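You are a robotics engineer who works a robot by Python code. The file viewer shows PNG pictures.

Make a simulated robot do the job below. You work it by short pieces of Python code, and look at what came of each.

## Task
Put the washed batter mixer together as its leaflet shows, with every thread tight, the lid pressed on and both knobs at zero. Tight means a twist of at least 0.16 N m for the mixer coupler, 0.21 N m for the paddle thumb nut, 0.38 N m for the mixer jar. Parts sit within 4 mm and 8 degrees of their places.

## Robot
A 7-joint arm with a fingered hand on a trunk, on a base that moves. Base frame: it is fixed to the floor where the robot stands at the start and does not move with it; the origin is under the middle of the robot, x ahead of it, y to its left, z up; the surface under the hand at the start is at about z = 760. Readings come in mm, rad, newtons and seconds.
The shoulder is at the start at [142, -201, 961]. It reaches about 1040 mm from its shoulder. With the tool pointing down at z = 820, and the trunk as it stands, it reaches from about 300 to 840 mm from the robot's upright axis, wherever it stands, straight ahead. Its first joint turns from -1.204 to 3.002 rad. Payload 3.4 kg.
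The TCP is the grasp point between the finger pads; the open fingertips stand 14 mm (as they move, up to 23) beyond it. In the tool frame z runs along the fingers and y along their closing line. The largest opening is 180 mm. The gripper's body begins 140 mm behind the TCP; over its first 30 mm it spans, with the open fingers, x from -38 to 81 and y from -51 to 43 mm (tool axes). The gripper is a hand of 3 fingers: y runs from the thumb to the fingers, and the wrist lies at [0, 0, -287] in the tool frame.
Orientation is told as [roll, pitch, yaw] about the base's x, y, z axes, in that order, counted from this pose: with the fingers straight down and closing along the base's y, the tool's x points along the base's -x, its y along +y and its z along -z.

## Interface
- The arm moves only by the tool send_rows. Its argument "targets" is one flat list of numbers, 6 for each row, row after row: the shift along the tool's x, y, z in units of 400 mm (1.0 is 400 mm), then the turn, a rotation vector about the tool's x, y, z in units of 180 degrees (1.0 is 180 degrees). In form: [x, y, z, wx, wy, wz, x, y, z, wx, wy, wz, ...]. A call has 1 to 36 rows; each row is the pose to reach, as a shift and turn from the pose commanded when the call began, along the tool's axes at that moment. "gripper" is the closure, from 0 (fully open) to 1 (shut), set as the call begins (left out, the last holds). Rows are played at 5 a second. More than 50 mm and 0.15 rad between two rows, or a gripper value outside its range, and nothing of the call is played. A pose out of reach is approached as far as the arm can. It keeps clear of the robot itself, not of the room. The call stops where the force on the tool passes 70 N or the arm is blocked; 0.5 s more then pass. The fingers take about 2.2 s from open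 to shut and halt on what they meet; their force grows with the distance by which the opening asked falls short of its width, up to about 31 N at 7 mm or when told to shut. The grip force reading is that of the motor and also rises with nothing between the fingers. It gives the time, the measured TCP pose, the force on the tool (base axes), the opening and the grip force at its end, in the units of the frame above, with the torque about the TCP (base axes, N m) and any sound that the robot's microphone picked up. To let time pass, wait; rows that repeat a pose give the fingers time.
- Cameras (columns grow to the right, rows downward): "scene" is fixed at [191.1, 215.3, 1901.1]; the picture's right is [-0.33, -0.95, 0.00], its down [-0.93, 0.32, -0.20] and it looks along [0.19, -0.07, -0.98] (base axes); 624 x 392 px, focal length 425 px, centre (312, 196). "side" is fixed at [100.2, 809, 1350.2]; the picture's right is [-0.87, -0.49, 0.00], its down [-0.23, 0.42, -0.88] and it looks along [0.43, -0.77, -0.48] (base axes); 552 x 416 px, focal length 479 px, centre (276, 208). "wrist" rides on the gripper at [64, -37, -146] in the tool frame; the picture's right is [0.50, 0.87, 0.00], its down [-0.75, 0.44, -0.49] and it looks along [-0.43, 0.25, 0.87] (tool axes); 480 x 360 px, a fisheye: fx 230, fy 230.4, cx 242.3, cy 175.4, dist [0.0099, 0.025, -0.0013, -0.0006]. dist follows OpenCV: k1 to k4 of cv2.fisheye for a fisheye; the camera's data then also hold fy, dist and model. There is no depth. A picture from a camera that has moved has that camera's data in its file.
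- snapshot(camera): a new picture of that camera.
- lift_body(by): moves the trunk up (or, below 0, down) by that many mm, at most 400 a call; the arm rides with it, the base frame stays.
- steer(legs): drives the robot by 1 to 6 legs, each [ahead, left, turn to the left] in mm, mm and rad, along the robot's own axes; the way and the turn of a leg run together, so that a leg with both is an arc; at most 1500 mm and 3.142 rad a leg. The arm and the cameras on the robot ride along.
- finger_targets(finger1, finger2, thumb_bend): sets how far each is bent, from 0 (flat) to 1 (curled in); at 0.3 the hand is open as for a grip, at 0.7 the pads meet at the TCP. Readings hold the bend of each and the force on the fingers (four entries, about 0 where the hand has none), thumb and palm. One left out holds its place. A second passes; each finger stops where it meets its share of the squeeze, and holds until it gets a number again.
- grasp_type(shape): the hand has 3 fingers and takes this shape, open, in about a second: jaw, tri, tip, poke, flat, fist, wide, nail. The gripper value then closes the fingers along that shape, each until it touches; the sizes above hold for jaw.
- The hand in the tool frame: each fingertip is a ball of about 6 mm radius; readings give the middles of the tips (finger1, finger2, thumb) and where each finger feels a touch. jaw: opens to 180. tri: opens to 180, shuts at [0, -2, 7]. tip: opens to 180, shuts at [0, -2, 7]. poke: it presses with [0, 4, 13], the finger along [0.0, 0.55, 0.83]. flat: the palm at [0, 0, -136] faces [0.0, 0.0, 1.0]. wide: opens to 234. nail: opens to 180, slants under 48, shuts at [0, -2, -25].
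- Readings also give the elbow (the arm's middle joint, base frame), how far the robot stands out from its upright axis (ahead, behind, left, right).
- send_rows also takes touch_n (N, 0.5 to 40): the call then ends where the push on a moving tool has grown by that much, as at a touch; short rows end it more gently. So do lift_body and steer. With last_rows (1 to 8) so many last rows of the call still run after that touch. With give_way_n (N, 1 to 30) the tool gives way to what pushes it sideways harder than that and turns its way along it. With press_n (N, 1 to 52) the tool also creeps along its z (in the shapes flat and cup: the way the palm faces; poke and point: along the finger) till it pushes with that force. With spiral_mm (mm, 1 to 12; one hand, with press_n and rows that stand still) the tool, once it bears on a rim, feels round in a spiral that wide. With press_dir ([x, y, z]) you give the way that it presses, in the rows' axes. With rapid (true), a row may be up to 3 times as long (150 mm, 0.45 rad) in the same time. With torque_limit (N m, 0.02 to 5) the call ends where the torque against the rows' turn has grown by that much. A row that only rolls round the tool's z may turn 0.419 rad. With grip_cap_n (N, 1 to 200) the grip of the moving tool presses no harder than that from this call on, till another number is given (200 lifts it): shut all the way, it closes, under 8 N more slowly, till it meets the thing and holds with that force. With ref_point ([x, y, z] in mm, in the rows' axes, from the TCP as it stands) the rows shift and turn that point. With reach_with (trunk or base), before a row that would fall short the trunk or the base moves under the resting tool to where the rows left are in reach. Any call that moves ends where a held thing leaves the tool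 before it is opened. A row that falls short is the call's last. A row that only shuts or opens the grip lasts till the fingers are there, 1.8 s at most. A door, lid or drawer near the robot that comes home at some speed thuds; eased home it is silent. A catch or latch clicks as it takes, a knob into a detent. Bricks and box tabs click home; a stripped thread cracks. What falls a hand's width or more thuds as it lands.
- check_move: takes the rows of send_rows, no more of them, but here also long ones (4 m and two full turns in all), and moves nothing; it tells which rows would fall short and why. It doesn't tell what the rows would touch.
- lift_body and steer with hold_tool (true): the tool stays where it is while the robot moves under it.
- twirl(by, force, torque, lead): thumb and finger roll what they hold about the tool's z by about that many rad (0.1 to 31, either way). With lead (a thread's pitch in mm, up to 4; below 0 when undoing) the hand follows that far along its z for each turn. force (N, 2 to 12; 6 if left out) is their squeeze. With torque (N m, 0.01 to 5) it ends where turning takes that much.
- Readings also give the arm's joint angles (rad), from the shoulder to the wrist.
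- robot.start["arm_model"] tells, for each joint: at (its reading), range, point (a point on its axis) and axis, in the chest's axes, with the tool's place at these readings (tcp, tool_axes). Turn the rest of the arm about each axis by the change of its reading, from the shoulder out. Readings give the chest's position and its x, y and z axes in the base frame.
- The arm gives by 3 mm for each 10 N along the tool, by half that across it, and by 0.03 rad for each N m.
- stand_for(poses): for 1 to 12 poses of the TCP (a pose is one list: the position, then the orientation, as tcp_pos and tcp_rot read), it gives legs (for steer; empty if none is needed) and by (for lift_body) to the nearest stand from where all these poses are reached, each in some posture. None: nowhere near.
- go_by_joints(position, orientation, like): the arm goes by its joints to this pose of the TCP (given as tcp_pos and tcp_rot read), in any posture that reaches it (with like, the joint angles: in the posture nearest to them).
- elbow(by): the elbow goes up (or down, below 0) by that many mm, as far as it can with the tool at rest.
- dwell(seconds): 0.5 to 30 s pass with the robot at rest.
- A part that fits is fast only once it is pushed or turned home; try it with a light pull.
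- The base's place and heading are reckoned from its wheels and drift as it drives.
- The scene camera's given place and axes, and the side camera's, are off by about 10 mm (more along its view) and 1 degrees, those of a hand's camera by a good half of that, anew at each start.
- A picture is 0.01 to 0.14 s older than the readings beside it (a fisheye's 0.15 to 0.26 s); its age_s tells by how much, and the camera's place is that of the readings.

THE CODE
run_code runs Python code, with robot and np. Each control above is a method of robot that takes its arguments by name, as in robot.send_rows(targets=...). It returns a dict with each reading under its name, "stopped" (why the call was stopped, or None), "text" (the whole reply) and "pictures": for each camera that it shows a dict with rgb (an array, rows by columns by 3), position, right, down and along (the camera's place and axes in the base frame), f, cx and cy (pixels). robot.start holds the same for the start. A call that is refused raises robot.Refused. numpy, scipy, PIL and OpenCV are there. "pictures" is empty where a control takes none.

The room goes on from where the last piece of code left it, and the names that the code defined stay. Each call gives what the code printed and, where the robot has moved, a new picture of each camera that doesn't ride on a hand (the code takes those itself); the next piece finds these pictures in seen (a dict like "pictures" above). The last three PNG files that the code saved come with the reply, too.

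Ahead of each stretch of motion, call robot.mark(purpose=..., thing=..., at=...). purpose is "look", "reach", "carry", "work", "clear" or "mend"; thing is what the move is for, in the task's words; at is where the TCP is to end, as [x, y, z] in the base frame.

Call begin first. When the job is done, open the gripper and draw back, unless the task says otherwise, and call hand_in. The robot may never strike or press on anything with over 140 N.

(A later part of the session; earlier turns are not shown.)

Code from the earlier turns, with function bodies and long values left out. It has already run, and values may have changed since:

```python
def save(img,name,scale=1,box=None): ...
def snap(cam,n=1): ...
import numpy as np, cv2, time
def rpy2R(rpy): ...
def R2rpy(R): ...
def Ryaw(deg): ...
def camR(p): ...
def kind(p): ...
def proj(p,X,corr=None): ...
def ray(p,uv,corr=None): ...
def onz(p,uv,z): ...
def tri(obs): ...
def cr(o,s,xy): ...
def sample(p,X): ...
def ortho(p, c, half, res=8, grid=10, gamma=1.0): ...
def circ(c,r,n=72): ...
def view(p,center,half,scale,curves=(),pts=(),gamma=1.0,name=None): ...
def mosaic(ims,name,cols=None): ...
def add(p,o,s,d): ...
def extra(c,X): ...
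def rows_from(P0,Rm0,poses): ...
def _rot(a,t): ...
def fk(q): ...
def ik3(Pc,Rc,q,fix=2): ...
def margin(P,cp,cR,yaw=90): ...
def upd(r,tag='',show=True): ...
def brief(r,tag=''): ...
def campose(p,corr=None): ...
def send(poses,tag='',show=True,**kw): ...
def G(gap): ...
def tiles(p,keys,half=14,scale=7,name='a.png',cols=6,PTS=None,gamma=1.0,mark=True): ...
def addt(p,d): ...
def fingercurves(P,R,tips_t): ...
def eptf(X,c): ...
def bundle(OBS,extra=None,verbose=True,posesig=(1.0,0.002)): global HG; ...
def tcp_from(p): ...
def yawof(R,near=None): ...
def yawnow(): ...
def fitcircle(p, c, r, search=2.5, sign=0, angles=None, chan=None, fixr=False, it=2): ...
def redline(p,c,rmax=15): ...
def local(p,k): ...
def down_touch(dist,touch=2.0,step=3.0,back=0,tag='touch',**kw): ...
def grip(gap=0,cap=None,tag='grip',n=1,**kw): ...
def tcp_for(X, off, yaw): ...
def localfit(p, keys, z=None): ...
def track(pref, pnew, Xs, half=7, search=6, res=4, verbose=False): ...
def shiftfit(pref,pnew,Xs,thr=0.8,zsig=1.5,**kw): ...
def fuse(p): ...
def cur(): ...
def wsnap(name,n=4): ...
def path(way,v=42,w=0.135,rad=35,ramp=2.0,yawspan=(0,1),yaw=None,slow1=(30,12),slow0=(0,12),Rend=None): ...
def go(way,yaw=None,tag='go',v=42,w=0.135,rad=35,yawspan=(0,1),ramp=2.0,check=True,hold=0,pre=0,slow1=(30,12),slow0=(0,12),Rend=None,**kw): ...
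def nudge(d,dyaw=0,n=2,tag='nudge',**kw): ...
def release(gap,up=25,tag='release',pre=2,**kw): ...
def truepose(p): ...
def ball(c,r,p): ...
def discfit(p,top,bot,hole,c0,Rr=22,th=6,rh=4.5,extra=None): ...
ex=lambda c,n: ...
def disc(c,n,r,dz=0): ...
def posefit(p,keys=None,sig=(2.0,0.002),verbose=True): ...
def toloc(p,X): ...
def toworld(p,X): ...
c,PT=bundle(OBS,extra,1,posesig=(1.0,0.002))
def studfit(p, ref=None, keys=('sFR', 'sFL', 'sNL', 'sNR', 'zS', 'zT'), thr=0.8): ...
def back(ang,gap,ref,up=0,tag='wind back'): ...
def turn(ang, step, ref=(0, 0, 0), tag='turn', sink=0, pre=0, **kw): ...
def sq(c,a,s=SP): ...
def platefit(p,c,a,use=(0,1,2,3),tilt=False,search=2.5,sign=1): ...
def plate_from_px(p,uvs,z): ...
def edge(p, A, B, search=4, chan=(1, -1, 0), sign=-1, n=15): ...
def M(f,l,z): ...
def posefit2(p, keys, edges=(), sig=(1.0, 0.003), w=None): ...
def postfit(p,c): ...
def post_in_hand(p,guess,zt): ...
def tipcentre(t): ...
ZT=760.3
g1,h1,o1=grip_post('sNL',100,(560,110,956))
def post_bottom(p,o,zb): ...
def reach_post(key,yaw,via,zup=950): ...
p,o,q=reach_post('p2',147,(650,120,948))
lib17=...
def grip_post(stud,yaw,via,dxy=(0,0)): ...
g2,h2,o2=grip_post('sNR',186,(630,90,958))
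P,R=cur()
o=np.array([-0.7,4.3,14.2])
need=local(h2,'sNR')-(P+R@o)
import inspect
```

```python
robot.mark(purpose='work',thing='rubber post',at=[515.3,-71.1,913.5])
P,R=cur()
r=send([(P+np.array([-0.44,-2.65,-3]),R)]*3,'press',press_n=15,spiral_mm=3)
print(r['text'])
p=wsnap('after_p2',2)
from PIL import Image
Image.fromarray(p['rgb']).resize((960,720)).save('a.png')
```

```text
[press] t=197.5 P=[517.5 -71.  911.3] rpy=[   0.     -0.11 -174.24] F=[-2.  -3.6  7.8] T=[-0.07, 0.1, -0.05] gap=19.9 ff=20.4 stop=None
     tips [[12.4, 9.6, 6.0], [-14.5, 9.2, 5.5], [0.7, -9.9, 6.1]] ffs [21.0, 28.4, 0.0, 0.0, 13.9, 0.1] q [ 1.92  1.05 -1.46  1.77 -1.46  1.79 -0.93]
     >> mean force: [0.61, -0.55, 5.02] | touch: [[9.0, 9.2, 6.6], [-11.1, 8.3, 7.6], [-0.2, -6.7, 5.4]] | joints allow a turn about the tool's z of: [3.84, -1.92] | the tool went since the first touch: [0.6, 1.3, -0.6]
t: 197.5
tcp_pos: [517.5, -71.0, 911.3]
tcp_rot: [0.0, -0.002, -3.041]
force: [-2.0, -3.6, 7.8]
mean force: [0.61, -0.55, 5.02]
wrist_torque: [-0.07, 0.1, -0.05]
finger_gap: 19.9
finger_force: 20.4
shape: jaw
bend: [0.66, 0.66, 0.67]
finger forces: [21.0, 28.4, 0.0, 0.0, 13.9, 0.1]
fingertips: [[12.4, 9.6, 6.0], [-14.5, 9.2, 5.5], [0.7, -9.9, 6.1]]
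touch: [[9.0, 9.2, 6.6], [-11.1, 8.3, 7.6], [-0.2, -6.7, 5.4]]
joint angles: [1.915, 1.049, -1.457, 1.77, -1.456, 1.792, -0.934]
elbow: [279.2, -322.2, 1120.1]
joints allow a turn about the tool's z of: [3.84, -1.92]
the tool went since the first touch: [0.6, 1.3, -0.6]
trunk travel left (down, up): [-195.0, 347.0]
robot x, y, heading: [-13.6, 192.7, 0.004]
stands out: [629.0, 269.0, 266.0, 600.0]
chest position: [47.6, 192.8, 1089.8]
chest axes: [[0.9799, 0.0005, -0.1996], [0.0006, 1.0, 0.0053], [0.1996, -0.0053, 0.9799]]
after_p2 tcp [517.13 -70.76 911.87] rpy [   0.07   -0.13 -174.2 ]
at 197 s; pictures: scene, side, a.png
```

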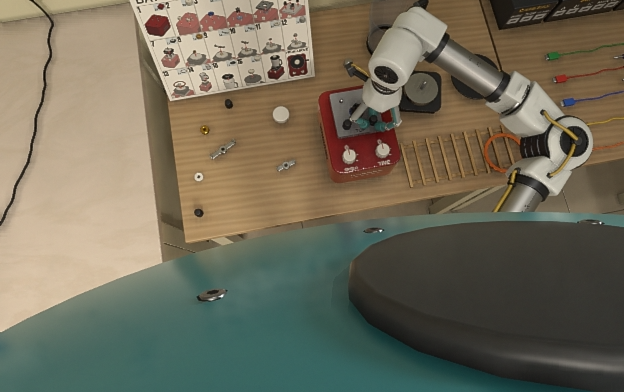

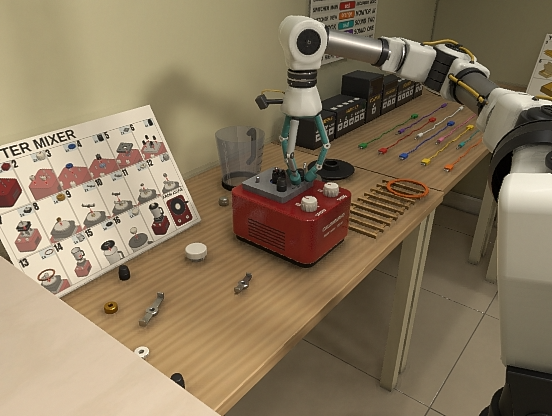

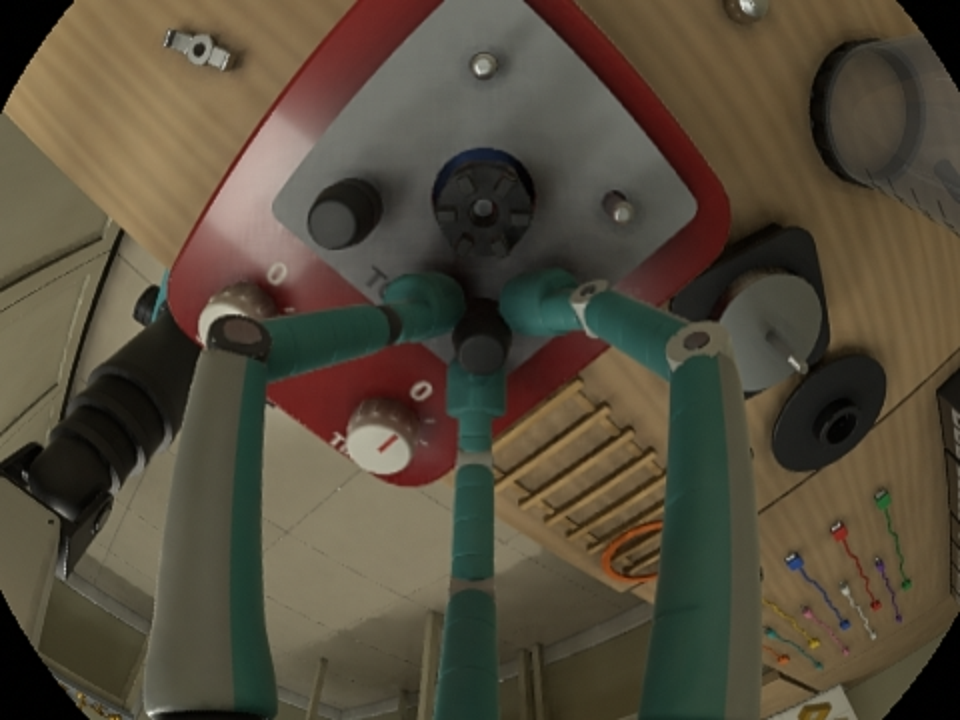

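```python
p2=p
import inspect
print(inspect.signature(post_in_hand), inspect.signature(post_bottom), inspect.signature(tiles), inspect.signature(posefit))
print(PT)
tiles(p2,['sFL','sFR','motor','zS','zT','padS'])
```

```text
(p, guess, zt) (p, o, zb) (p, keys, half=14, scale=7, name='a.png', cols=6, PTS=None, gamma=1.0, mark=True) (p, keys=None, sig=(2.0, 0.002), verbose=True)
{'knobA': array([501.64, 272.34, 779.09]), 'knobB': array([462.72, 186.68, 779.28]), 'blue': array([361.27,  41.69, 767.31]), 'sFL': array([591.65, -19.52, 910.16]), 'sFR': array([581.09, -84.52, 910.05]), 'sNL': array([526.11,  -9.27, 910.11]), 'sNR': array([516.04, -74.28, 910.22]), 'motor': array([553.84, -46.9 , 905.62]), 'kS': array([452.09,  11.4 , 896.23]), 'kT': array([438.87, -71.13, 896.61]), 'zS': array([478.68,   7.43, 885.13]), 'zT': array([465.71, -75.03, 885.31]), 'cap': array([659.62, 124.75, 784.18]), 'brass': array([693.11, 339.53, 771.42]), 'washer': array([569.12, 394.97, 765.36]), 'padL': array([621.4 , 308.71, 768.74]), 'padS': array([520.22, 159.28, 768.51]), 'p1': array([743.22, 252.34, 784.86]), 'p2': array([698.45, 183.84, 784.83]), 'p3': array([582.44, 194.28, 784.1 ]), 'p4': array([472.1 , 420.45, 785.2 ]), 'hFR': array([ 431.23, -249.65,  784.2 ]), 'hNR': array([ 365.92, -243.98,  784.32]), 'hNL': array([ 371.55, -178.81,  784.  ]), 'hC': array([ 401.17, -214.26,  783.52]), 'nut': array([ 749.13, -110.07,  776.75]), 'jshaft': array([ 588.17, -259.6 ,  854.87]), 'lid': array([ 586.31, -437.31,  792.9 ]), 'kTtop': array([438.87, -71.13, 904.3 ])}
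at 197 s; pictures: a.png
```

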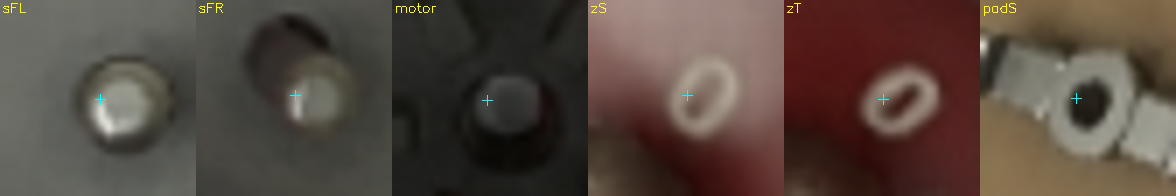

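```python
addt(p2,dict(sFL=(125,106),sFR=(318,99),motor=(509,103),zS=(703,97),zT=(900,101),padS=(1089,101)))
posefit(p2,sig=(1.5,0.002))
ims=[]
for key in ['sNL','sNR']:
    X=PT[key].copy()
    cur_=[circ((X[0],X[1],923.7),7.7),circ((X[0],X[1],898.7),10.3)]
    c=proj(p2,np.array([X[0],X[1],912.]))
    ims.append(view(p2,np.ravel(c),36,9,curves=cur_,gamma=0.5,name=None))
mosaic(ims,'a.png',2)
for key in ['sNL','sNR']:
    X=PT[key]
    for z in (921,923.7,926,929):
        print(key,z,fitcircle(p2,(X[0],X[1],z),7.7,search=2.5,sign=0,it=3))
```

```text
after_p2 D [ 0.93 -1.95 -0.27] [-0.08  0.03  0.01] {'sFL': 0.2, 'sFR': 0.36, 'motor': 0.17, 'zS': 0.26, 'zT': 0.1, 'padS': 0.29}
Traceback (most recent call last):
  File "code85", line 9, in <module>
    mosaic(ims,'a.png',2)
    ~~~~~~^^^^^^^^^^^^^^^
AttributeError: 'tuple' object has no attribute 'shape'
at 197 s; pictures: none, as the robot has not moved
```

```python
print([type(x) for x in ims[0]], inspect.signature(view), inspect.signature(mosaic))
mosaic([i[0] for i in ims],'a.png',2)
for key in ['sNL','sNR']:
    X=PT[key]
    for z in (921,923.7,926,929):
        print(key,z,fitcircle(p2,(X[0],X[1],z),7.7,search=2.5,sign=0,it=3))
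```

```text
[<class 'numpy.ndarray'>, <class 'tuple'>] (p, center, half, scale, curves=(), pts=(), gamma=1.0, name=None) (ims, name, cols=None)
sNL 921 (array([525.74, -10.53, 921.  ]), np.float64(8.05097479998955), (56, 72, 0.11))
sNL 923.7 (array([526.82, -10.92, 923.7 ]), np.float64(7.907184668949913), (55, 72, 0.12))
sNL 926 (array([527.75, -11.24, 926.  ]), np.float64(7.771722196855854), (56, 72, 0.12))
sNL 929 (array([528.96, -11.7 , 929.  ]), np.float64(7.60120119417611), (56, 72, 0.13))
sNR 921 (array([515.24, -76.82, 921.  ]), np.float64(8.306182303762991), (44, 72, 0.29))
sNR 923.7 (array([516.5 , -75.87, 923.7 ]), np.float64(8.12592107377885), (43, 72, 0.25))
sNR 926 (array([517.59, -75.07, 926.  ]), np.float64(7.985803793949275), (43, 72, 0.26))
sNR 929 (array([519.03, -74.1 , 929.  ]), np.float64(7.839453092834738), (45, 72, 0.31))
at 197 s; pictures: a.png
```

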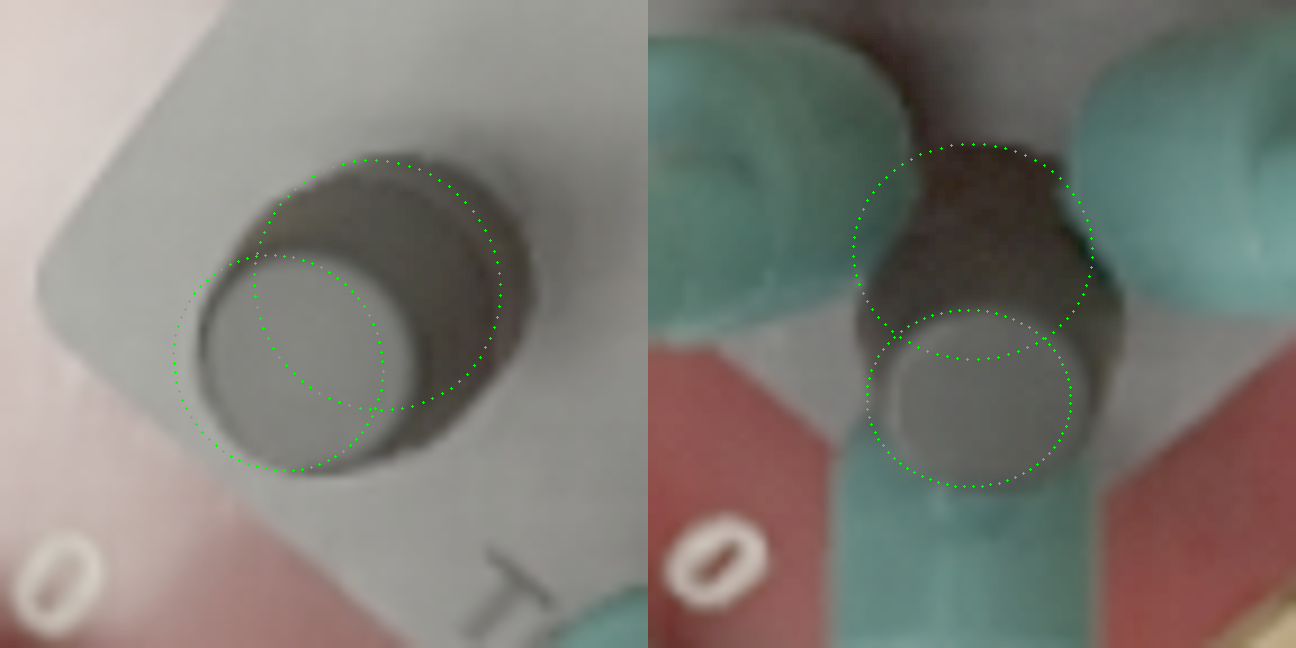

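```python
P,R=cur()
r=send([(P+np.array([-0.6,-0.5,0]),R)]*4,'press home',press_n=22)
print(r['text'])
```

```text
[press home] t=198.4 P=[517.7 -71.3 911. ] rpy=[   0.06    0.11 -174.18] F=[-1.6 -3.8 22.1] T=[-0.26, 0.16, 0.03] gap=20.2 ff=20.0 stop=None
     tips [[12.4, 9.6, 6.0], [-14.5, 9.2, 5.5], [0.7, -9.9, 6.1]] ffs [26.8, 35.1, 0.0, 0.0, 19.2, 0.0] q [ 1.91  1.05 -1.46  1.77 -1.46  1.79 -0.94]
     >> mean force: [-3.32, -3.08, 18.16] | touch: [[10.0, 8.4, 7.3], [-11.5, 7.8, 9.1], [0.3, -6.8, 6.1]] | joints allow a turn about the tool's z of: [3.84, -1.92]
t: 198.4
tcp_pos: [517.7, -71.3, 911.0]
tcp_rot: [0.001, 0.002, -3.04]
force: [-1.6, -3.8, 22.1]
mean force: [-3.32, -3.08, 18.16]
wrist_torque: [-0.26, 0.16, 0.03]
finger_gap: 20.2
finger_force: 20.0
shape: jaw
bend: [0.66, 0.66, 0.67]
finger forces: [26.8, 35.1, 0.0, 0.0, 19.2, 0.0]
fingertips: [[12.4, 9.6, 6.0], [-14.5, 9.2, 5.5], [0.7, -9.9, 6.1]]
touch: [[10.0, 8.4, 7.3], [-11.5, 7.8, 9.1], [0.3, -6.8, 6.1]]
joint angles: [1.909, 1.049, -1.456, 1.766, -1.459, 1.789, -0.939]
elbow: [281.6, -325.6, 1122.1]
joints allow a turn about the tool's z of: [3.84, -1.92]
trunk travel left (down, up): [-195.0, 347.0]
robot x, y, heading: [-13.6, 192.6, 0.004]
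stands out: [628.0, 270.0, 266.0, 599.0]
chest position: [47.1, 193.1, 1091.4]
chest axes: [[0.9802, 0.0003, -0.1978], [0.0006, 1.0, 0.0046], [0.1978, -0.0046, 0.9802]]
at 198 s; pictures: scene, side
```

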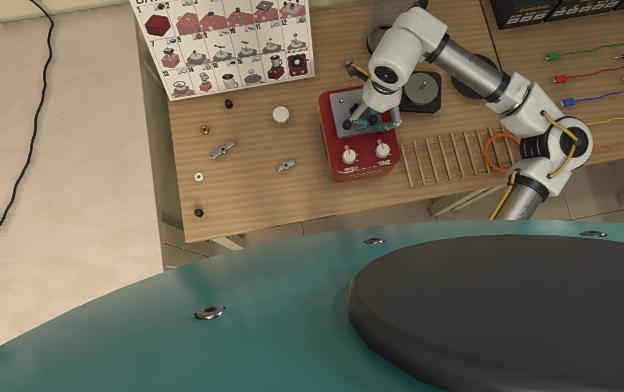

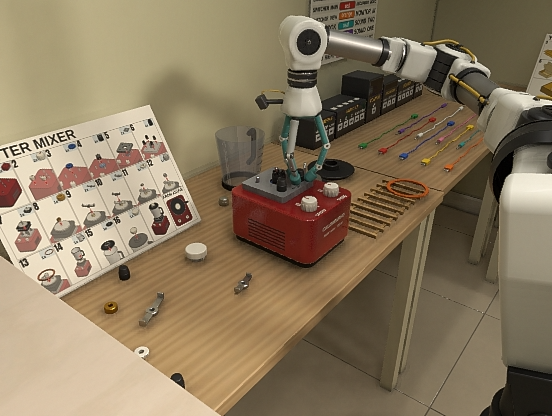

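```python
p3_=wsnap('after_p2b',3)
import cv2
ims=[]
for p in (h1,h2,p2,p3_):
    ims.append(view(p,(240,168),32,7,gamma=0.5)[0])
mosaic(ims,'a.png',4)
for p in (h1,h2,p2,p3_):
    P=p['tcp'];R=p['Rt']
    for zt in (-10.8,-13):
        X=P+R@np.array([-0.5,4.2,zt])
        q=dict(p); 
        k,rr,qq=fitcircle(p,X,7.7,search=2.5,sign=0,it=3)
        print(zt,(k-P)@R,rr,qq)
```

```text
after_p2b tcp [517.3  -70.93 911.4 ] rpy [   0.01    0.08 -174.21]
-10.8 [ -1.09   1.68 -10.81] 7.4494420277684945 (51, 72, 0.18)
-13 [  0.02   1.12 -13.01] 7.329759461028451 (51, 72, 0.19)
-10.8 [ -1.05   4.48 -10.8 ] 8.213271530570914 (44, 72, 0.19)
-13 [  0.05   3.87 -13.  ] 8.082905912079916 (45, 72, 0.19)
-10.8 [ -1.67   5.35 -10.8 ] 8.202511967974422 (43, 72, 0.27)
-13 [ -0.57   4.72 -13.  ] 8.06392203723645 (42, 72, 0.25)
-10.8 [ -1.76   5.51 -10.8 ] 8.309359895304167 (39, 72, 0.3)
-13 [ -0.61   4.91 -13.  ] 8.164368732303762 (41, 72, 0.28)
at 198 s; pictures: a.png
```

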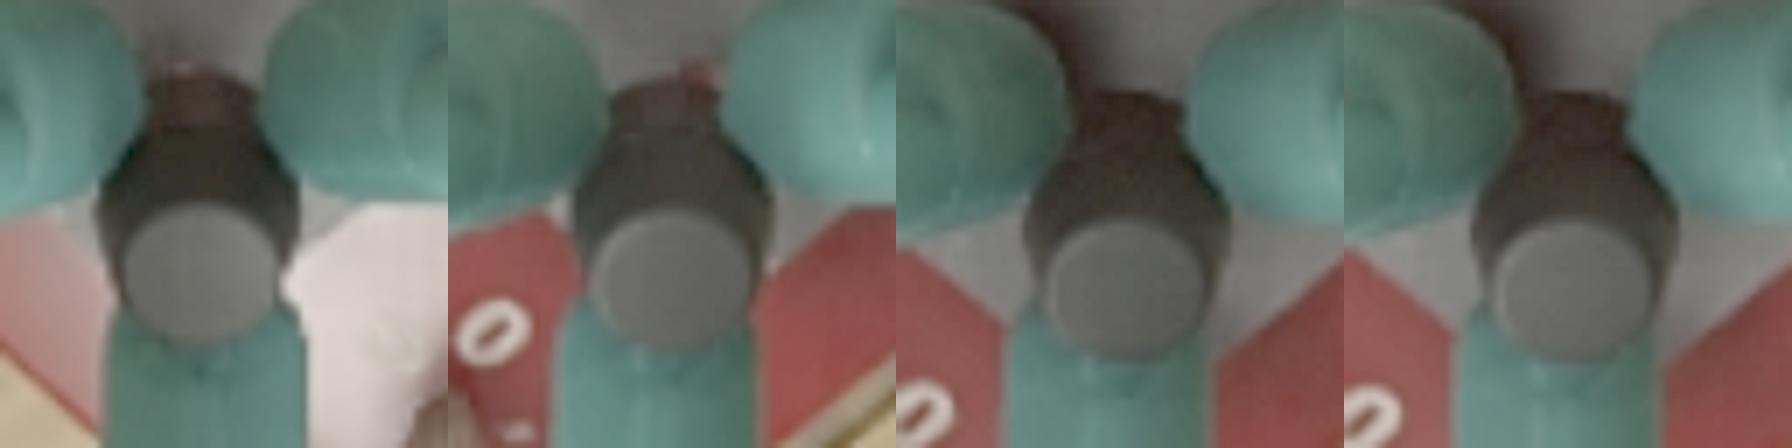

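```python
robot.mark(purpose='work',thing='rubber post',at=[517.0,-71.0,915.0])
P,R=cur()
print(P)
r=robot.send_rows(targets=[0,0,-4/400,0,0,0, 0,0,-7.5/400,0,0,0,0,0,-7.5/400,0,0,0,0,0,-7.5/400,0,0,0]); upd(r,'unload')
print(r['text'])
```

```text
[517.3  -70.93 911.4 ]
[unload] t=199.3 P=[517.9 -71.4 911.3] rpy=[   0.17    0.   -174.18] F=[-1.9 -1.7  6.7] T=[-0.07, 0.07, 0.02] gap=20.2 ff=20.4 stop=None
     tips [[12.4, 9.6, 6.0], [-14.5, 9.2, 5.5], [0.7, -9.9, 6.1]] ffs [19.9, 25.2, 0.0, 0.1, 18.8, 0.0] q [ 1.91  1.05 -1.45  1.77 -1.46  1.79 -0.94]
     >> mean force: [-1.68, -2.25, 8.88] | touch: [[8.8, 7.9, 5.5], [-11.9, 7.8, 7.5], [0.5, -6.5, 6.1]] | joints allow a turn about the tool's z of: [3.84, -1.92]
t: 199.3
tcp_pos: [517.9, -71.4, 911.3]
tcp_rot: [0.003, 0.0, -3.04]
force: [-1.9, -1.7, 6.7]
mean force: [-1.68, -2.25, 8.88]
wrist_torque: [-0.07, 0.07, 0.02]
finger_gap: 20.2
finger_force: 20.4
shape: jaw
bend: [0.66, 0.66, 0.67]
finger forces: [19.9, 25.2, 0.0, 0.1, 18.8, 0.0]
fingertips: [[12.4, 9.6, 6.0], [-14.5, 9.2, 5.5], [0.7, -9.9, 6.1]]
touch: [[8.8, 7.9, 5.5], [-11.9, 7.8, 7.5], [0.5, -6.5, 6.1]]
joint angles: [1.911, 1.049, -1.454, 1.768, -1.457, 1.794, -0.937]
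elbow: [281.6, -325.6, 1122.1]
joints allow a turn about the tool's z of: [3.84, -1.92]
trunk travel left (down, up): [-195.0, 347.0]
robot x, y, heading: [-13.7, 192.7, 0.004]
stands out: [629.0, 269.0, 266.0, 600.0]
chest position: [48.5, 191.4, 1090.5]
chest axes: [[0.9798, 0.0005, -0.1999], [0.0005, 1.0, 0.005], [0.1999, -0.005, 0.9798]]
at 199 s; pictures: scene, side
```

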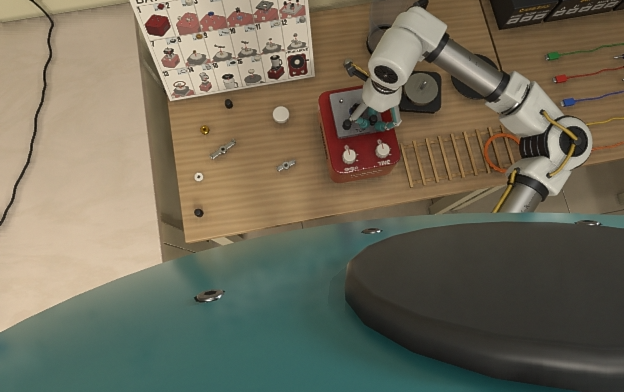

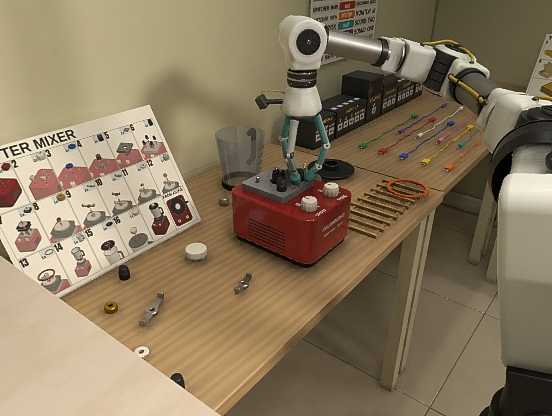

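```python
r=robot.send_rows(targets=[0,0,-3/400,0,0,0, 0,0,-5/400,0,0,0,0,0,-5/400,0,0,0,0,0,-5/400,0,0,0,0,0,-5/400,0,0,0]); upd(r,'pull')
print(r.get('mean force'),r.get('heard'))
```

```text
[pull] t=200.4 P=[518.  -70.4 914.2] rpy=[   0.06    0.   -174.18] F=[-1.5 -2.6 -1.2] T=[-0.04, -0.04, 0.02] gap=19.3 ff=19.8 stop=None
     tips [[12.4, 9.6, 6.0], [-15.7, 7.9, 7.4], [-0.1, -10.0, 4.6]] ffs [17.7, 19.0, 0.0, 0.0, 17.5, 0.0] q [ 1.91  1.05 -1.45  1.77 -1.46  1.8  -0.93]
     >> mean force: [-1.16, -2.31, -0.77] | touch: [[9.4, 8.4, 6.8], [-11.8, 7.5, 6.0], [0.5, -5.9, 5.0]] | joints allow a turn about the tool's z of: [3.84, -1.92]
[-1.16, -2.31, -0.77] None
at 200 s; pictures: scene, side
```

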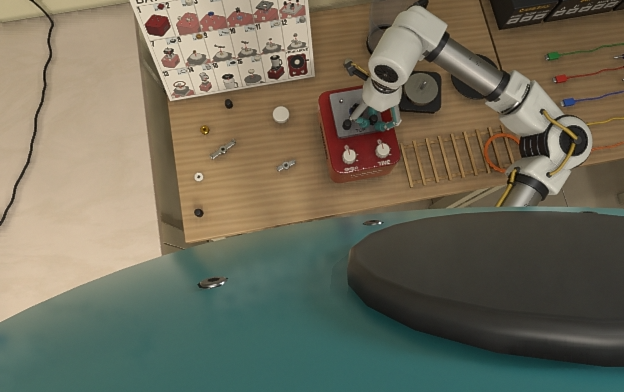

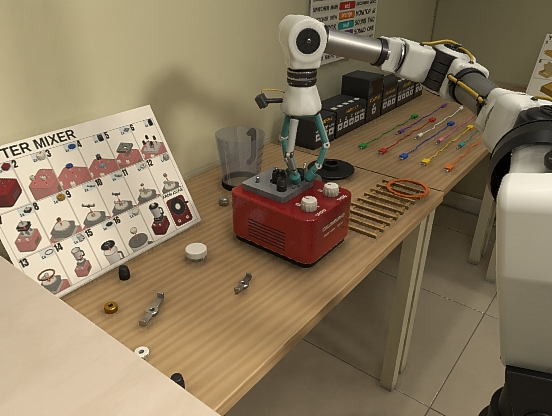

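```python
p4_=wsnap('after_p2c',3)
ims=[]
for p in (h2,p3_,p4_):
    ims.append(view(p,(240,168),32,8,gamma=0.5)[0])
mosaic(ims,'a.png',4)
for p in (p4_,):
    P=p['tcp'];R=p['Rt']
    for zt in (-10.8,-13):
        X=P+R@np.array([-0.5,4.2,zt])
        k,rr,qq=fitcircle(p,X,7.7,search=2.5,sign=0,it=3)
        print(zt,(k-P)@R,rr,qq)
```

```text
after_p2c tcp [517.84 -70.36 913.79] rpy [  -0.04    0.04 -174.21]
-10.8 [ -2.42   6.14 -10.8 ] 8.231136722565875 (45, 72, 0.21)
-13 [ -1.27   5.5  -13.  ] 8.087316992059575 (43, 72, 0.23)
at 200 s; pictures: none, as the robot has not moved
```

```python
robot.mark(purpose='mend',thing='rubber post',at=[517.5,-71.0,915.0])
P,R=cur()
r=robot.send_rows(targets=[0,0,0,0,0,0, 0,0,0,0,0,0, 0,0,-3/400,0,0,0,0,0,-3/400,0,0,0],gripper=G(27)); upd(r,'loosen')
r=grip(0,cap=25)
p5_=wsnap('regrip',3)
ims=[view(p,(240,168),32,7,gamma=0.5)[0] for p in (h2,p4_,p5_)]
mosaic(ims,'a.png',3)
P=p5_['tcp'];R=p5_['Rt']
for zt in (-8,-10.8,-13):
    X=P+R@np.array([-0.5,3.5,zt])
    k,rr,qq=fitcircle(p5_,X,7.7,search=2.5,sign=0,it=3)
    print(zt,(k-P)@R,rr,qq)
```

```text
[loosen] t=202.2 P=[519.4 -69.  917.4] rpy=[   0.      0.11 -174.18] F=[-0.7  0.3  0.9] T=[-0.04, -0.01, 0.0] gap=25.4 ff=0.0 stop=None
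     tips [[14.3, 12.2, 5.3], [-17.9, 9.5, 7.7], [-0.4, -13.3, 6.1]] ffs [0.1, 0.2, 0.0, 0.0, 0.0, 0.0] q [ 1.92  1.05 -1.45  1.77 -1.45  1.8  -0.94]
     >> joints allow a turn about the tool's z of: [3.84, -1.92]
[grip] t=203.8 P=[518.  -68.2 917. ] rpy=[   0.      0.11 -174.18] F=[0.3 1.3 0.6] T=[0.03, 0.0, 0.01] gap=18.6 ff=21.0 stop=None
     tips [[12.6, 5.7, 6.8], [-15.5, 8.8, 7.1], [-0.2, -8.3, 4.8]] ffs [15.4, 17.5, 0.0, 0.1, 16.3, 0.1] q [ 1.92  1.05 -1.45  1.77 -1.45  1.8  -0.94]
     >> mean force: [-0.25, 0.04, 0.18] | touch: [[8.8, 6.2, 6.2], [-13.2, 8.7, 6.7], [1.2, -4.1, 5.2]] | joints allow a turn about the tool's z of: [3.84, -1.92]
regrip tcp [517.66 -68.17 917.11] rpy [  -0.2     0.02 -174.08]
-8 [ 2.24  4.62 -8.  ] 10.082992413922168 (26, 72, 0.41)
-10.8 [ -0.88   6.79 -10.81] 8.00530124129691 (41, 72, 0.21)
-13 [  0.16   6.16 -13.01] 7.919399580568868 (39, 72, 0.25)
at 204 s; pictures: scene, side, a.png
```

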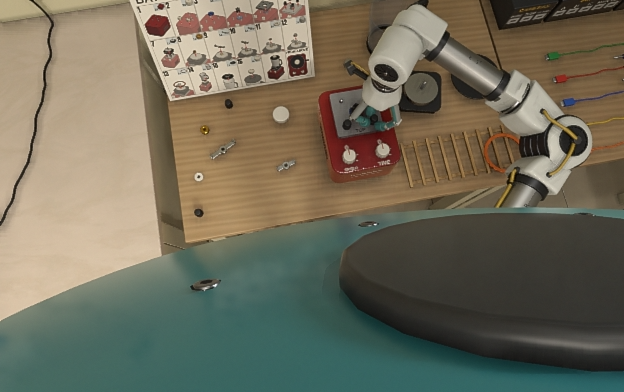

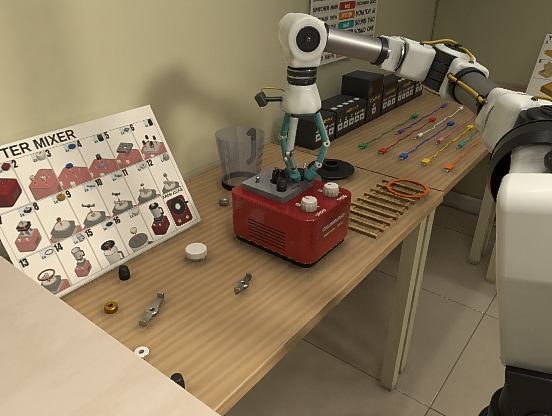

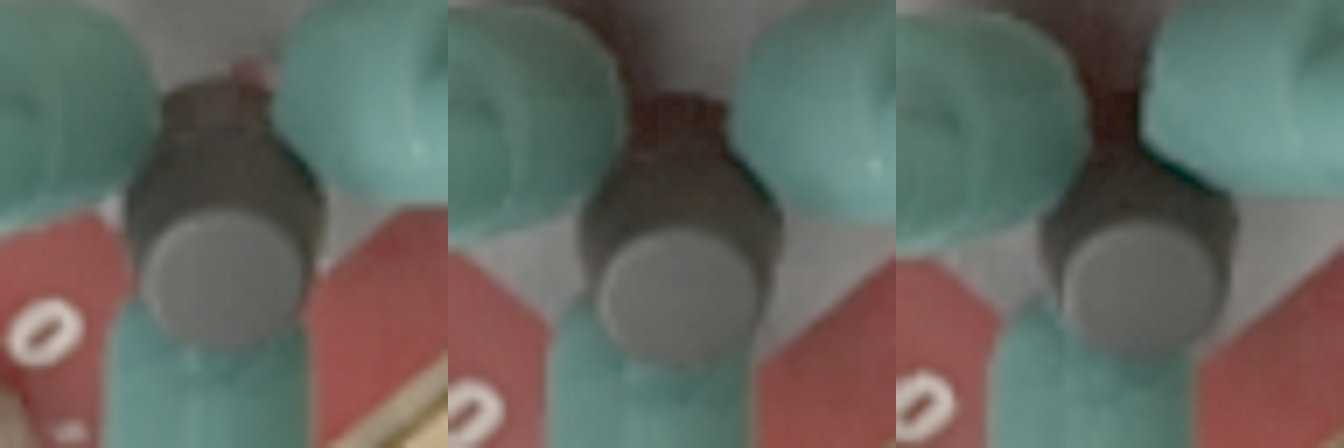

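```python
tiles(p5_,['sFL','sFR','motor','zS','zT','padS'])
```

```text
at 204 s; pictures: a.png
```

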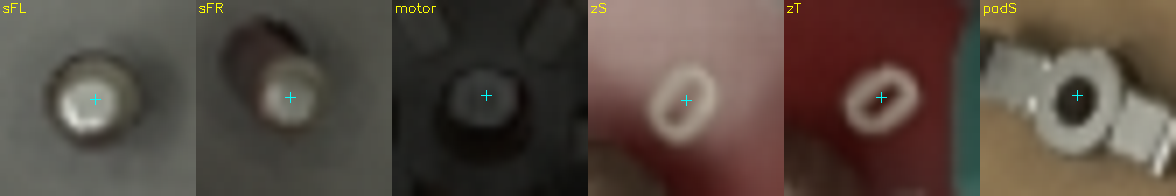

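```python
addt(p5_,dict(sFL=(92,102),sFR=(291,97),motor=(482,98),zS=(681,103),zT=(881,99),padS=(1076,99)))
posefit(p5_,sig=(1.5,0.002))
print(local(p5_,'sNL'),local(p5_,'sNR'))
for key in ['sNL','sNR']:
    X=local(p5_,key)
    for dz in (11,13.7,16,19):
        print(key,dz,fitcircle(p5_,(X[0],X[1],X[2]+dz),7.7,search=2.5,sign=0,it=3))
print(p5_['tcp']+p5_['Rt']@tipcentre() if False else '')
ims=[]
for key in ['sNL','sNR']:
    X=local(p5_,key)
    cur_=[circ((X[0],X[1],X[2]+13.7),7.9),circ((X[0],X[1],X[2]-11.3),10.3),circ((X[0],X[1],X[2]+5),10.3)]
    c=proj(p5_,X)
    ims.append(view(p5_,np.ravel(c),36,9,curves=cur_,gamma=0.5,name=None)[0])
mosaic(ims,'a.png',2)
```

```text
regrip D [-0.28  0.1   0.21] [-0.01  0.02  0.06] {'sFL': 0.2, 'sFR': 0.44, 'motor': 0.28, 'zS': 0.43, 'zT': 0.2, 'padS': 0.15}
[525.77  -9.16 910.31] [515.77 -74.18 910.43]
sNL 11 (array([524.37,  -8.64, 921.31]), np.float64(8.039628878915183), (56, 72, 0.11))
sNL 13.7 (array([525.45,  -9.02, 924.01]), np.float64(7.882844261039776), (57, 72, 0.11))
sNL 16 (array([526.36,  -9.32, 926.31]), np.float64(7.760054393837439), (58, 72, 0.11))
sNL 19 (array([527.54,  -9.74, 929.31]), np.float64(7.591303566701748), (56, 72, 0.11))
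sNR 11 (array([514.42, -77.25, 921.43]), np.float64(8.384773655135577), (41, 72, 0.22))
sNR 13.7 (array([515.68, -76.34, 924.13]), np.float64(8.231555125931736), (40, 72, 0.21))
sNR 16 (array([516.77, -75.56, 926.43]), np.float64(8.096442031851211), (42, 72, 0.2))
sNR 19 (array([518.01, -74.6 , 929.43]), np.float64(8.034641146936375), (37, 72, 0.34))
at 204 s; pictures: a.png
```

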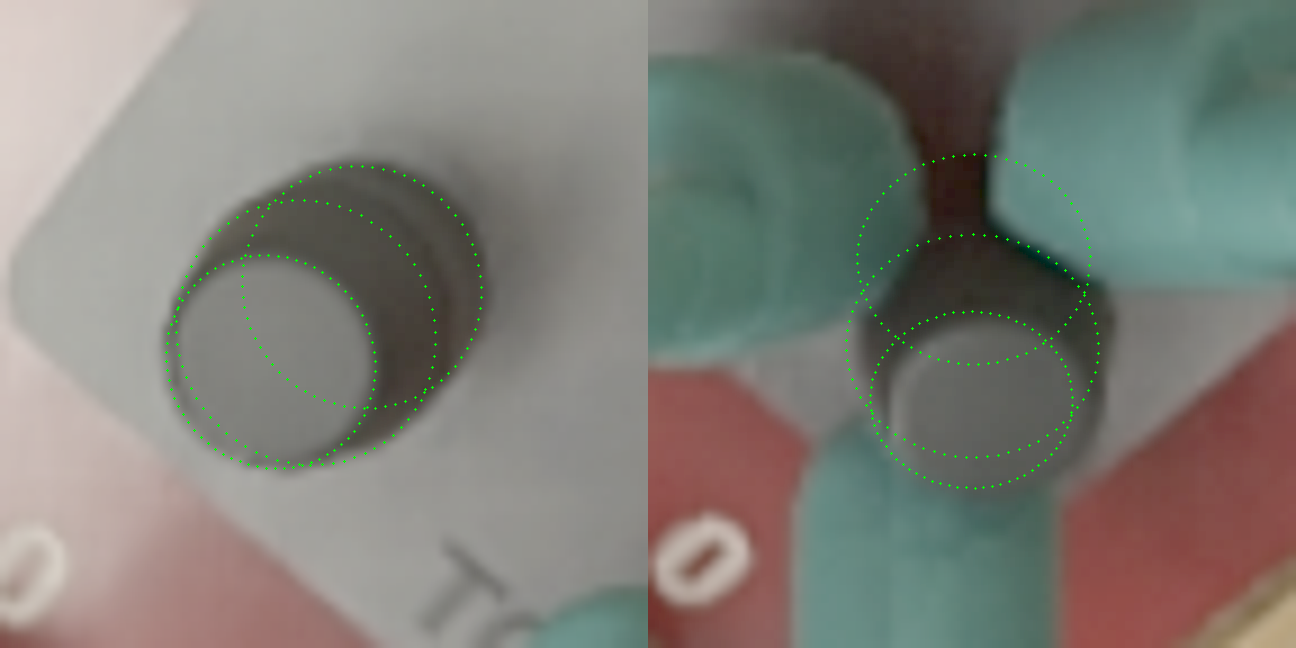

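```python
robot.mark(purpose='work',thing='rubber post',at=[517.0,-67.2,915.0])
P,R=cur()
r=send([(P+np.array([-0.8,1.0,-1]),R)]*5,'press home',press_n=20)
print(r['text'])
```

```text
[press home] t=205.4 P=[517.1 -66.3 911.7] rpy=[  -0.4     0.57 -174.12] F=[-1.   2.1 23.9] T=[0.1, 0.05, -0.01] gap=6.7 ff=0.1 stop=None
     tips [[6.2, -5.2, 4.6], [-8.7, -4.6, 4.6], [-0.2, -8.3, 4.8]] ffs [14.5, 17.9, 0.1, 0.0, 0.0, 0.1] q [ 1.9   1.05 -1.45  1.77 -1.46  1.78 -0.94]
     >> mean force: [-0.98, 5.99, 14.93] | touch: [[3.5, -3.0, 9.5], [-5.8, -3.5, 10.8], -] | joints allow a turn about the tool's z of: [3.84, -1.92] | heard: snap
t: 205.4
tcp_pos: [517.1, -66.3, 911.7]
tcp_rot: [-0.007, 0.01, -3.039]
force: [-1.0, 2.1, 23.9]
mean force: [-0.98, 5.99, 14.93]
wrist_torque: [0.1, 0.05, -0.01]
finger_gap: 6.7
finger_force: 0.1
shape: jaw
bend: [0.71, 0.71, 0.68]
finger forces: [14.5, 17.9, 0.1, 0.0, 0.0, 0.1]
fingertips: [[6.2, -5.2, 4.6], [-8.7, -4.6, 4.6], [-0.2, -8.3, 4.8]]
touch: [[3.5, -3.0, 9.5], [-5.8, -3.5, 10.8], -]
joint angles: [1.899, 1.054, -1.445, 1.772, -1.457, 1.78, -0.941]
elbow: [278.5, -323.1, 1120.7]
joints allow a turn about the tool's z of: [3.84, -1.92]
trunk travel left (down, up): [-195.0, 347.0]
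robot x, y, heading: [-13.6, 192.5, 0.004]
stands out: [626.0, 270.0, 266.0, 598.0]
chest position: [45.9, 194.3, 1090.6]
chest axes: [[0.9803, -0.0002, -0.1976], [0.0007, 1.0, 0.0022], [0.1976, -0.0023, 0.9803]]
heard: snap
at 205 s; pictures: scene, side
```

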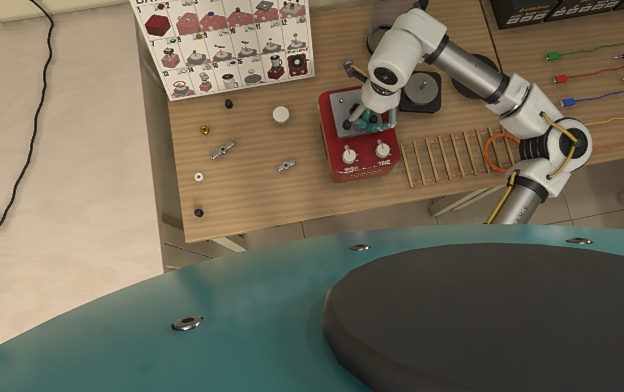

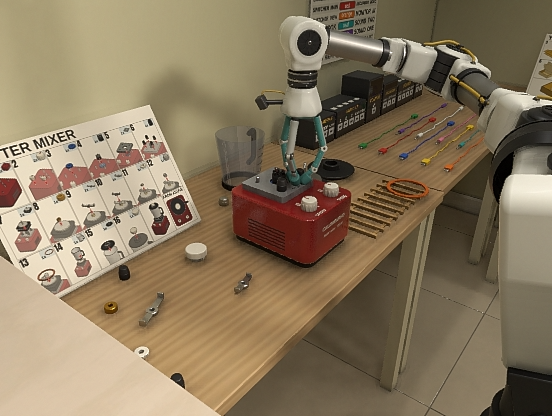

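```python
p6_=wsnap('snapped',3)
Image.fromarray(np.clip((p6_['rgb']/255.)**0.7*255,0,255).astype(np.uint8)).crop((100,20,380,260)).resize((1120,960),Image.BICUBIC).save('a.png')
```

```text
snapped tcp [516.66 -66.2  911.71] rpy [  -0.46    0.44 -174.12]
at 205 s; pictures: a.png
```

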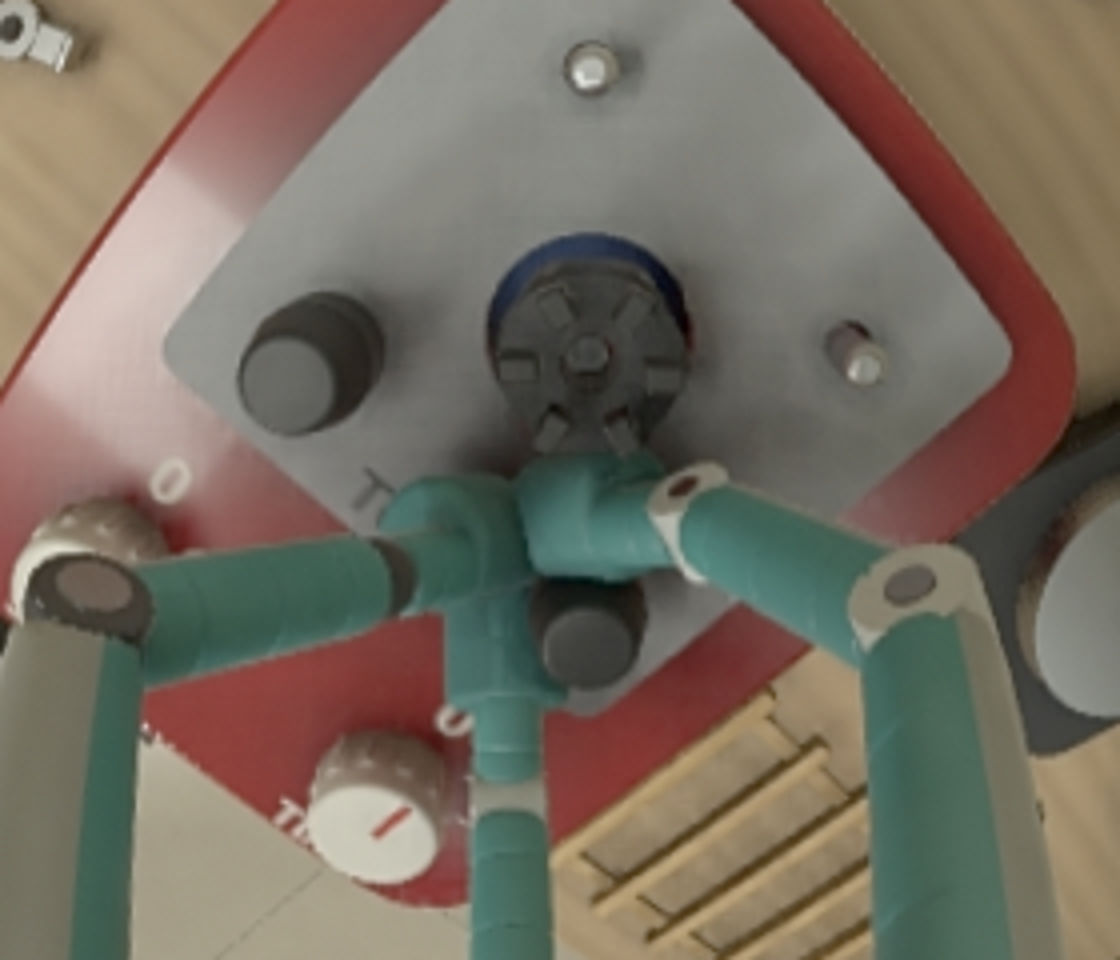

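```python
robot.mark(purpose='clear',thing='rubber post',at=[517,-67,950])
rows=[]
for z in (8,12,16,24,36,50): rows+=[0,0,-z/400,0,0,0]
r=robot.send_rows(targets=rows,gripper=G(39)); upd(r,'clear')
def reach_post2(key,yaw,via,zg=777.3):
    X=PT[key]; robot.mark(purpose='reach',thing='rubber post',at=[float(X[0]),float(X[1]),zg])
    r=go([via,(X[0],X[1],850),(X[0],X[1],zg)],yaw=yaw,rad=(60,45),slow1=(14,12) if False else None,yawspan=(0.0,0.8),gripper=G(39),tag='to '+key) if False else go([via,(X[0],X[1],850),(X[0],X[1],zg)],yaw=yaw,rad=(60,45),yawspan=(0.0,0.8),gripper=G(39),tag='to '+key)
    p=wsnap('r_'+key,3); P,R=cur()
    k,rr,q=fitcircle(p,(X[0],X[1],785),7.7,search=3,sign=0,it=3); o=(k-P)@R; print('post',k,rr,q,o)
    return p,o,q
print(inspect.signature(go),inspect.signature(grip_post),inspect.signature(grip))
P,R=cur(); print(P)
```

```text
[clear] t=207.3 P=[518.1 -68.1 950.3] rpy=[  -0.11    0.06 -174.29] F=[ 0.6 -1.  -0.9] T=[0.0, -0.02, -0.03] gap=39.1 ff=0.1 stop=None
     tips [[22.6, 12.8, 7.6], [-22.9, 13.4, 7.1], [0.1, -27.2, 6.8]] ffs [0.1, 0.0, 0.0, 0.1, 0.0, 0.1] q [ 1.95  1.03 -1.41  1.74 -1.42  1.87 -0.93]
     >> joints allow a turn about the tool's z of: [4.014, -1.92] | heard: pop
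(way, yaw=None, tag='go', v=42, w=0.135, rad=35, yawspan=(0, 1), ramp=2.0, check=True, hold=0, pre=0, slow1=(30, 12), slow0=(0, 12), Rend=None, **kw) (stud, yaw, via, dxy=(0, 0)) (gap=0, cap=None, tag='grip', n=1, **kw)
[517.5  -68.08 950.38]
at 207 s; pictures: scene, side
```

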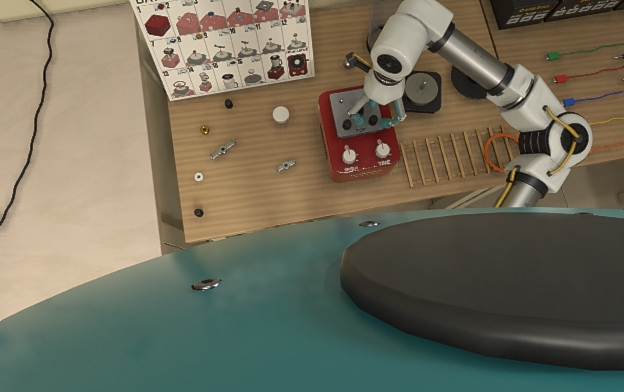

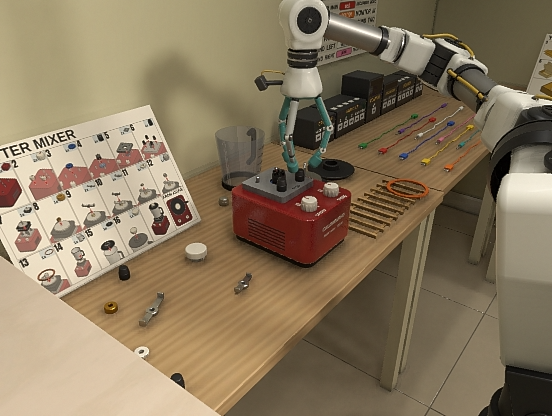

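```python
p7_=wsnap('popped',3)
im=Image.fromarray(np.clip((p7_['rgb']/255.)**0.7*255,0,255).astype(np.uint8)).crop((100,20,380,260)).resize((1120,960),Image.BICUBIC); im.save('b.png')
tiles(p7_,['sFL','sFR','motor','zS','zT','padS'])
```

```text
popped tcp [517.5  -68.08 950.38] rpy [  -0.15    0.05 -174.13]
at 207 s; pictures: b.png, a.png
```

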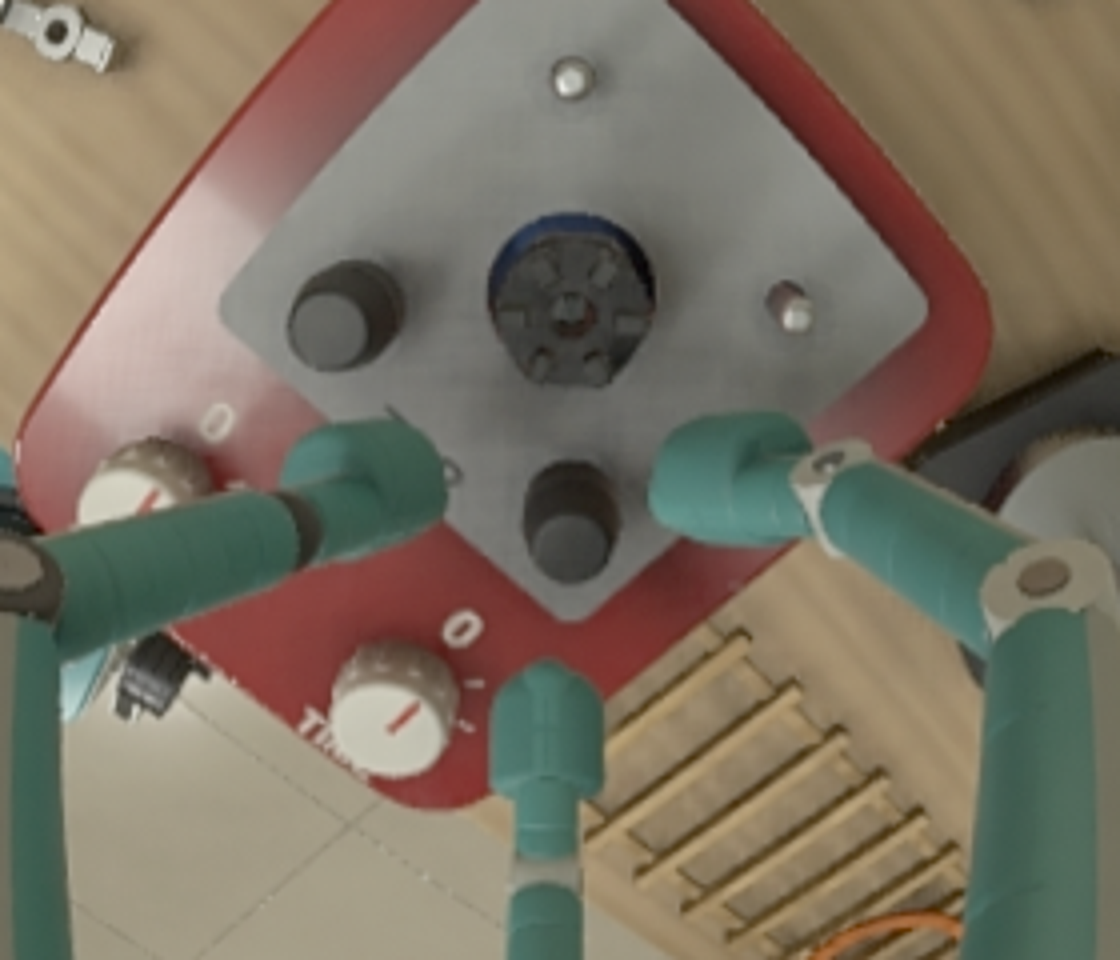

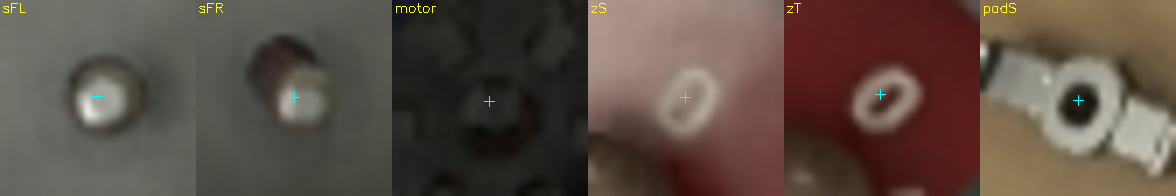

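```python
addt(p7_,dict(sFL=(103,97),sFR=(302,100),motor=(492,102),zS=(688,102),zT=(886,99),padS=(1078,104)))
posefit(p7_,sig=(1.5,0.002))
X=local(p7_,'sNR'); print(X)
for dz in (13.7,15,17): print(fitcircle(p7_,(X[0],X[1],X[2]+dz),7.7,search=2.5,sign=0,it=3))
print(G(0),G(1),G(2))
```

```text
popped D [ 0.28 -0.62  0.86] [-0.02  0.03  0.09] {'sFL': 0.08, 'sFR': 0.13, 'motor': 0.41, 'zS': 0.07, 'zT': 0.15, 'padS': 0.18}
[516.3  -74.92 911.08]
(array([515.89, -75.34, 924.78]), np.float64(7.973566380088169), (58, 72, 0.19))
(array([516.38, -74.99, 926.08]), np.float64(7.905700851707718), (58, 72, 0.19))
(array([517.13, -74.44, 928.08]), np.float64(7.811612233499166), (58, 72, 0.18))
1.0 0.9944444444444445 0.9888888888888889
at 207 s; pictures: none, as the robot has not moved
```

```python
robot.mark(purpose='mend',thing='rubber post',at=[516.3,-75.0,938.0])
P,R=cur(); R0=Ryaw(186)
T=np.array([516.3,-75.0,0])
rows=[(np.array([P[0]+(T[0]-P[0])*a,P[1]+(T[1]-P[1])*a,z]),R0) for a,z in ((0.5,949),(1,947),(1,945),(1,944))]
r=send(rows,'over post',gripper=G(1.0))
P,R=cur()
r=send([(np.array([T[0],T[1],P[2]]),R0)]*4,'press top',press_n=18)
print(r.get('heard'))
```

```text
[over post] t=208.8 P=[517.2 -75.5 942.6] rpy=[  -0.11    0.06 -174.18] F=[-0.3  1.  -0.1] T=[-0.01, 0.02, -0.02] gap=0.0 ff=5.7 stop=None
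     tips [[5.6, 3.1, 7.5], [-6.4, 3.8, 8.2], [-0.1, -5.6, 7.3]] ffs [0.0, 0.1, 0.1, 0.1, 0.1, 0.0] q [ 1.94  1.05 -1.41  1.75 -1.43  1.86 -0.95]
     >> joints allow a turn about the tool's z of: [4.014, -1.92]
[press top] t=209.9 P=[516.1 -74.1 938.7] rpy=[   0.29    0.46 -173.72] F=[ 2.2 -1.4 19. ] T=[-0.06, -0.04, 0.0] gap=0.0 ff=24.8 stop=None
     tips [[2.1, 3.7, 6.6], [-5.2, 1.9, 7.1], [-0.3, -1.5, 6.7]] ffs [0.1, 0.0, 0.0, 0.1, 0.0, 0.1] q [ 1.93  1.05 -1.41  1.75 -1.45  1.85 -0.95]
     >> mean force: [1.61, -0.92, 13.5] | joints allow a turn about the tool's z of: [4.014, -1.92] | heard: snap
snap
at 210 s; pictures: scene, side
```

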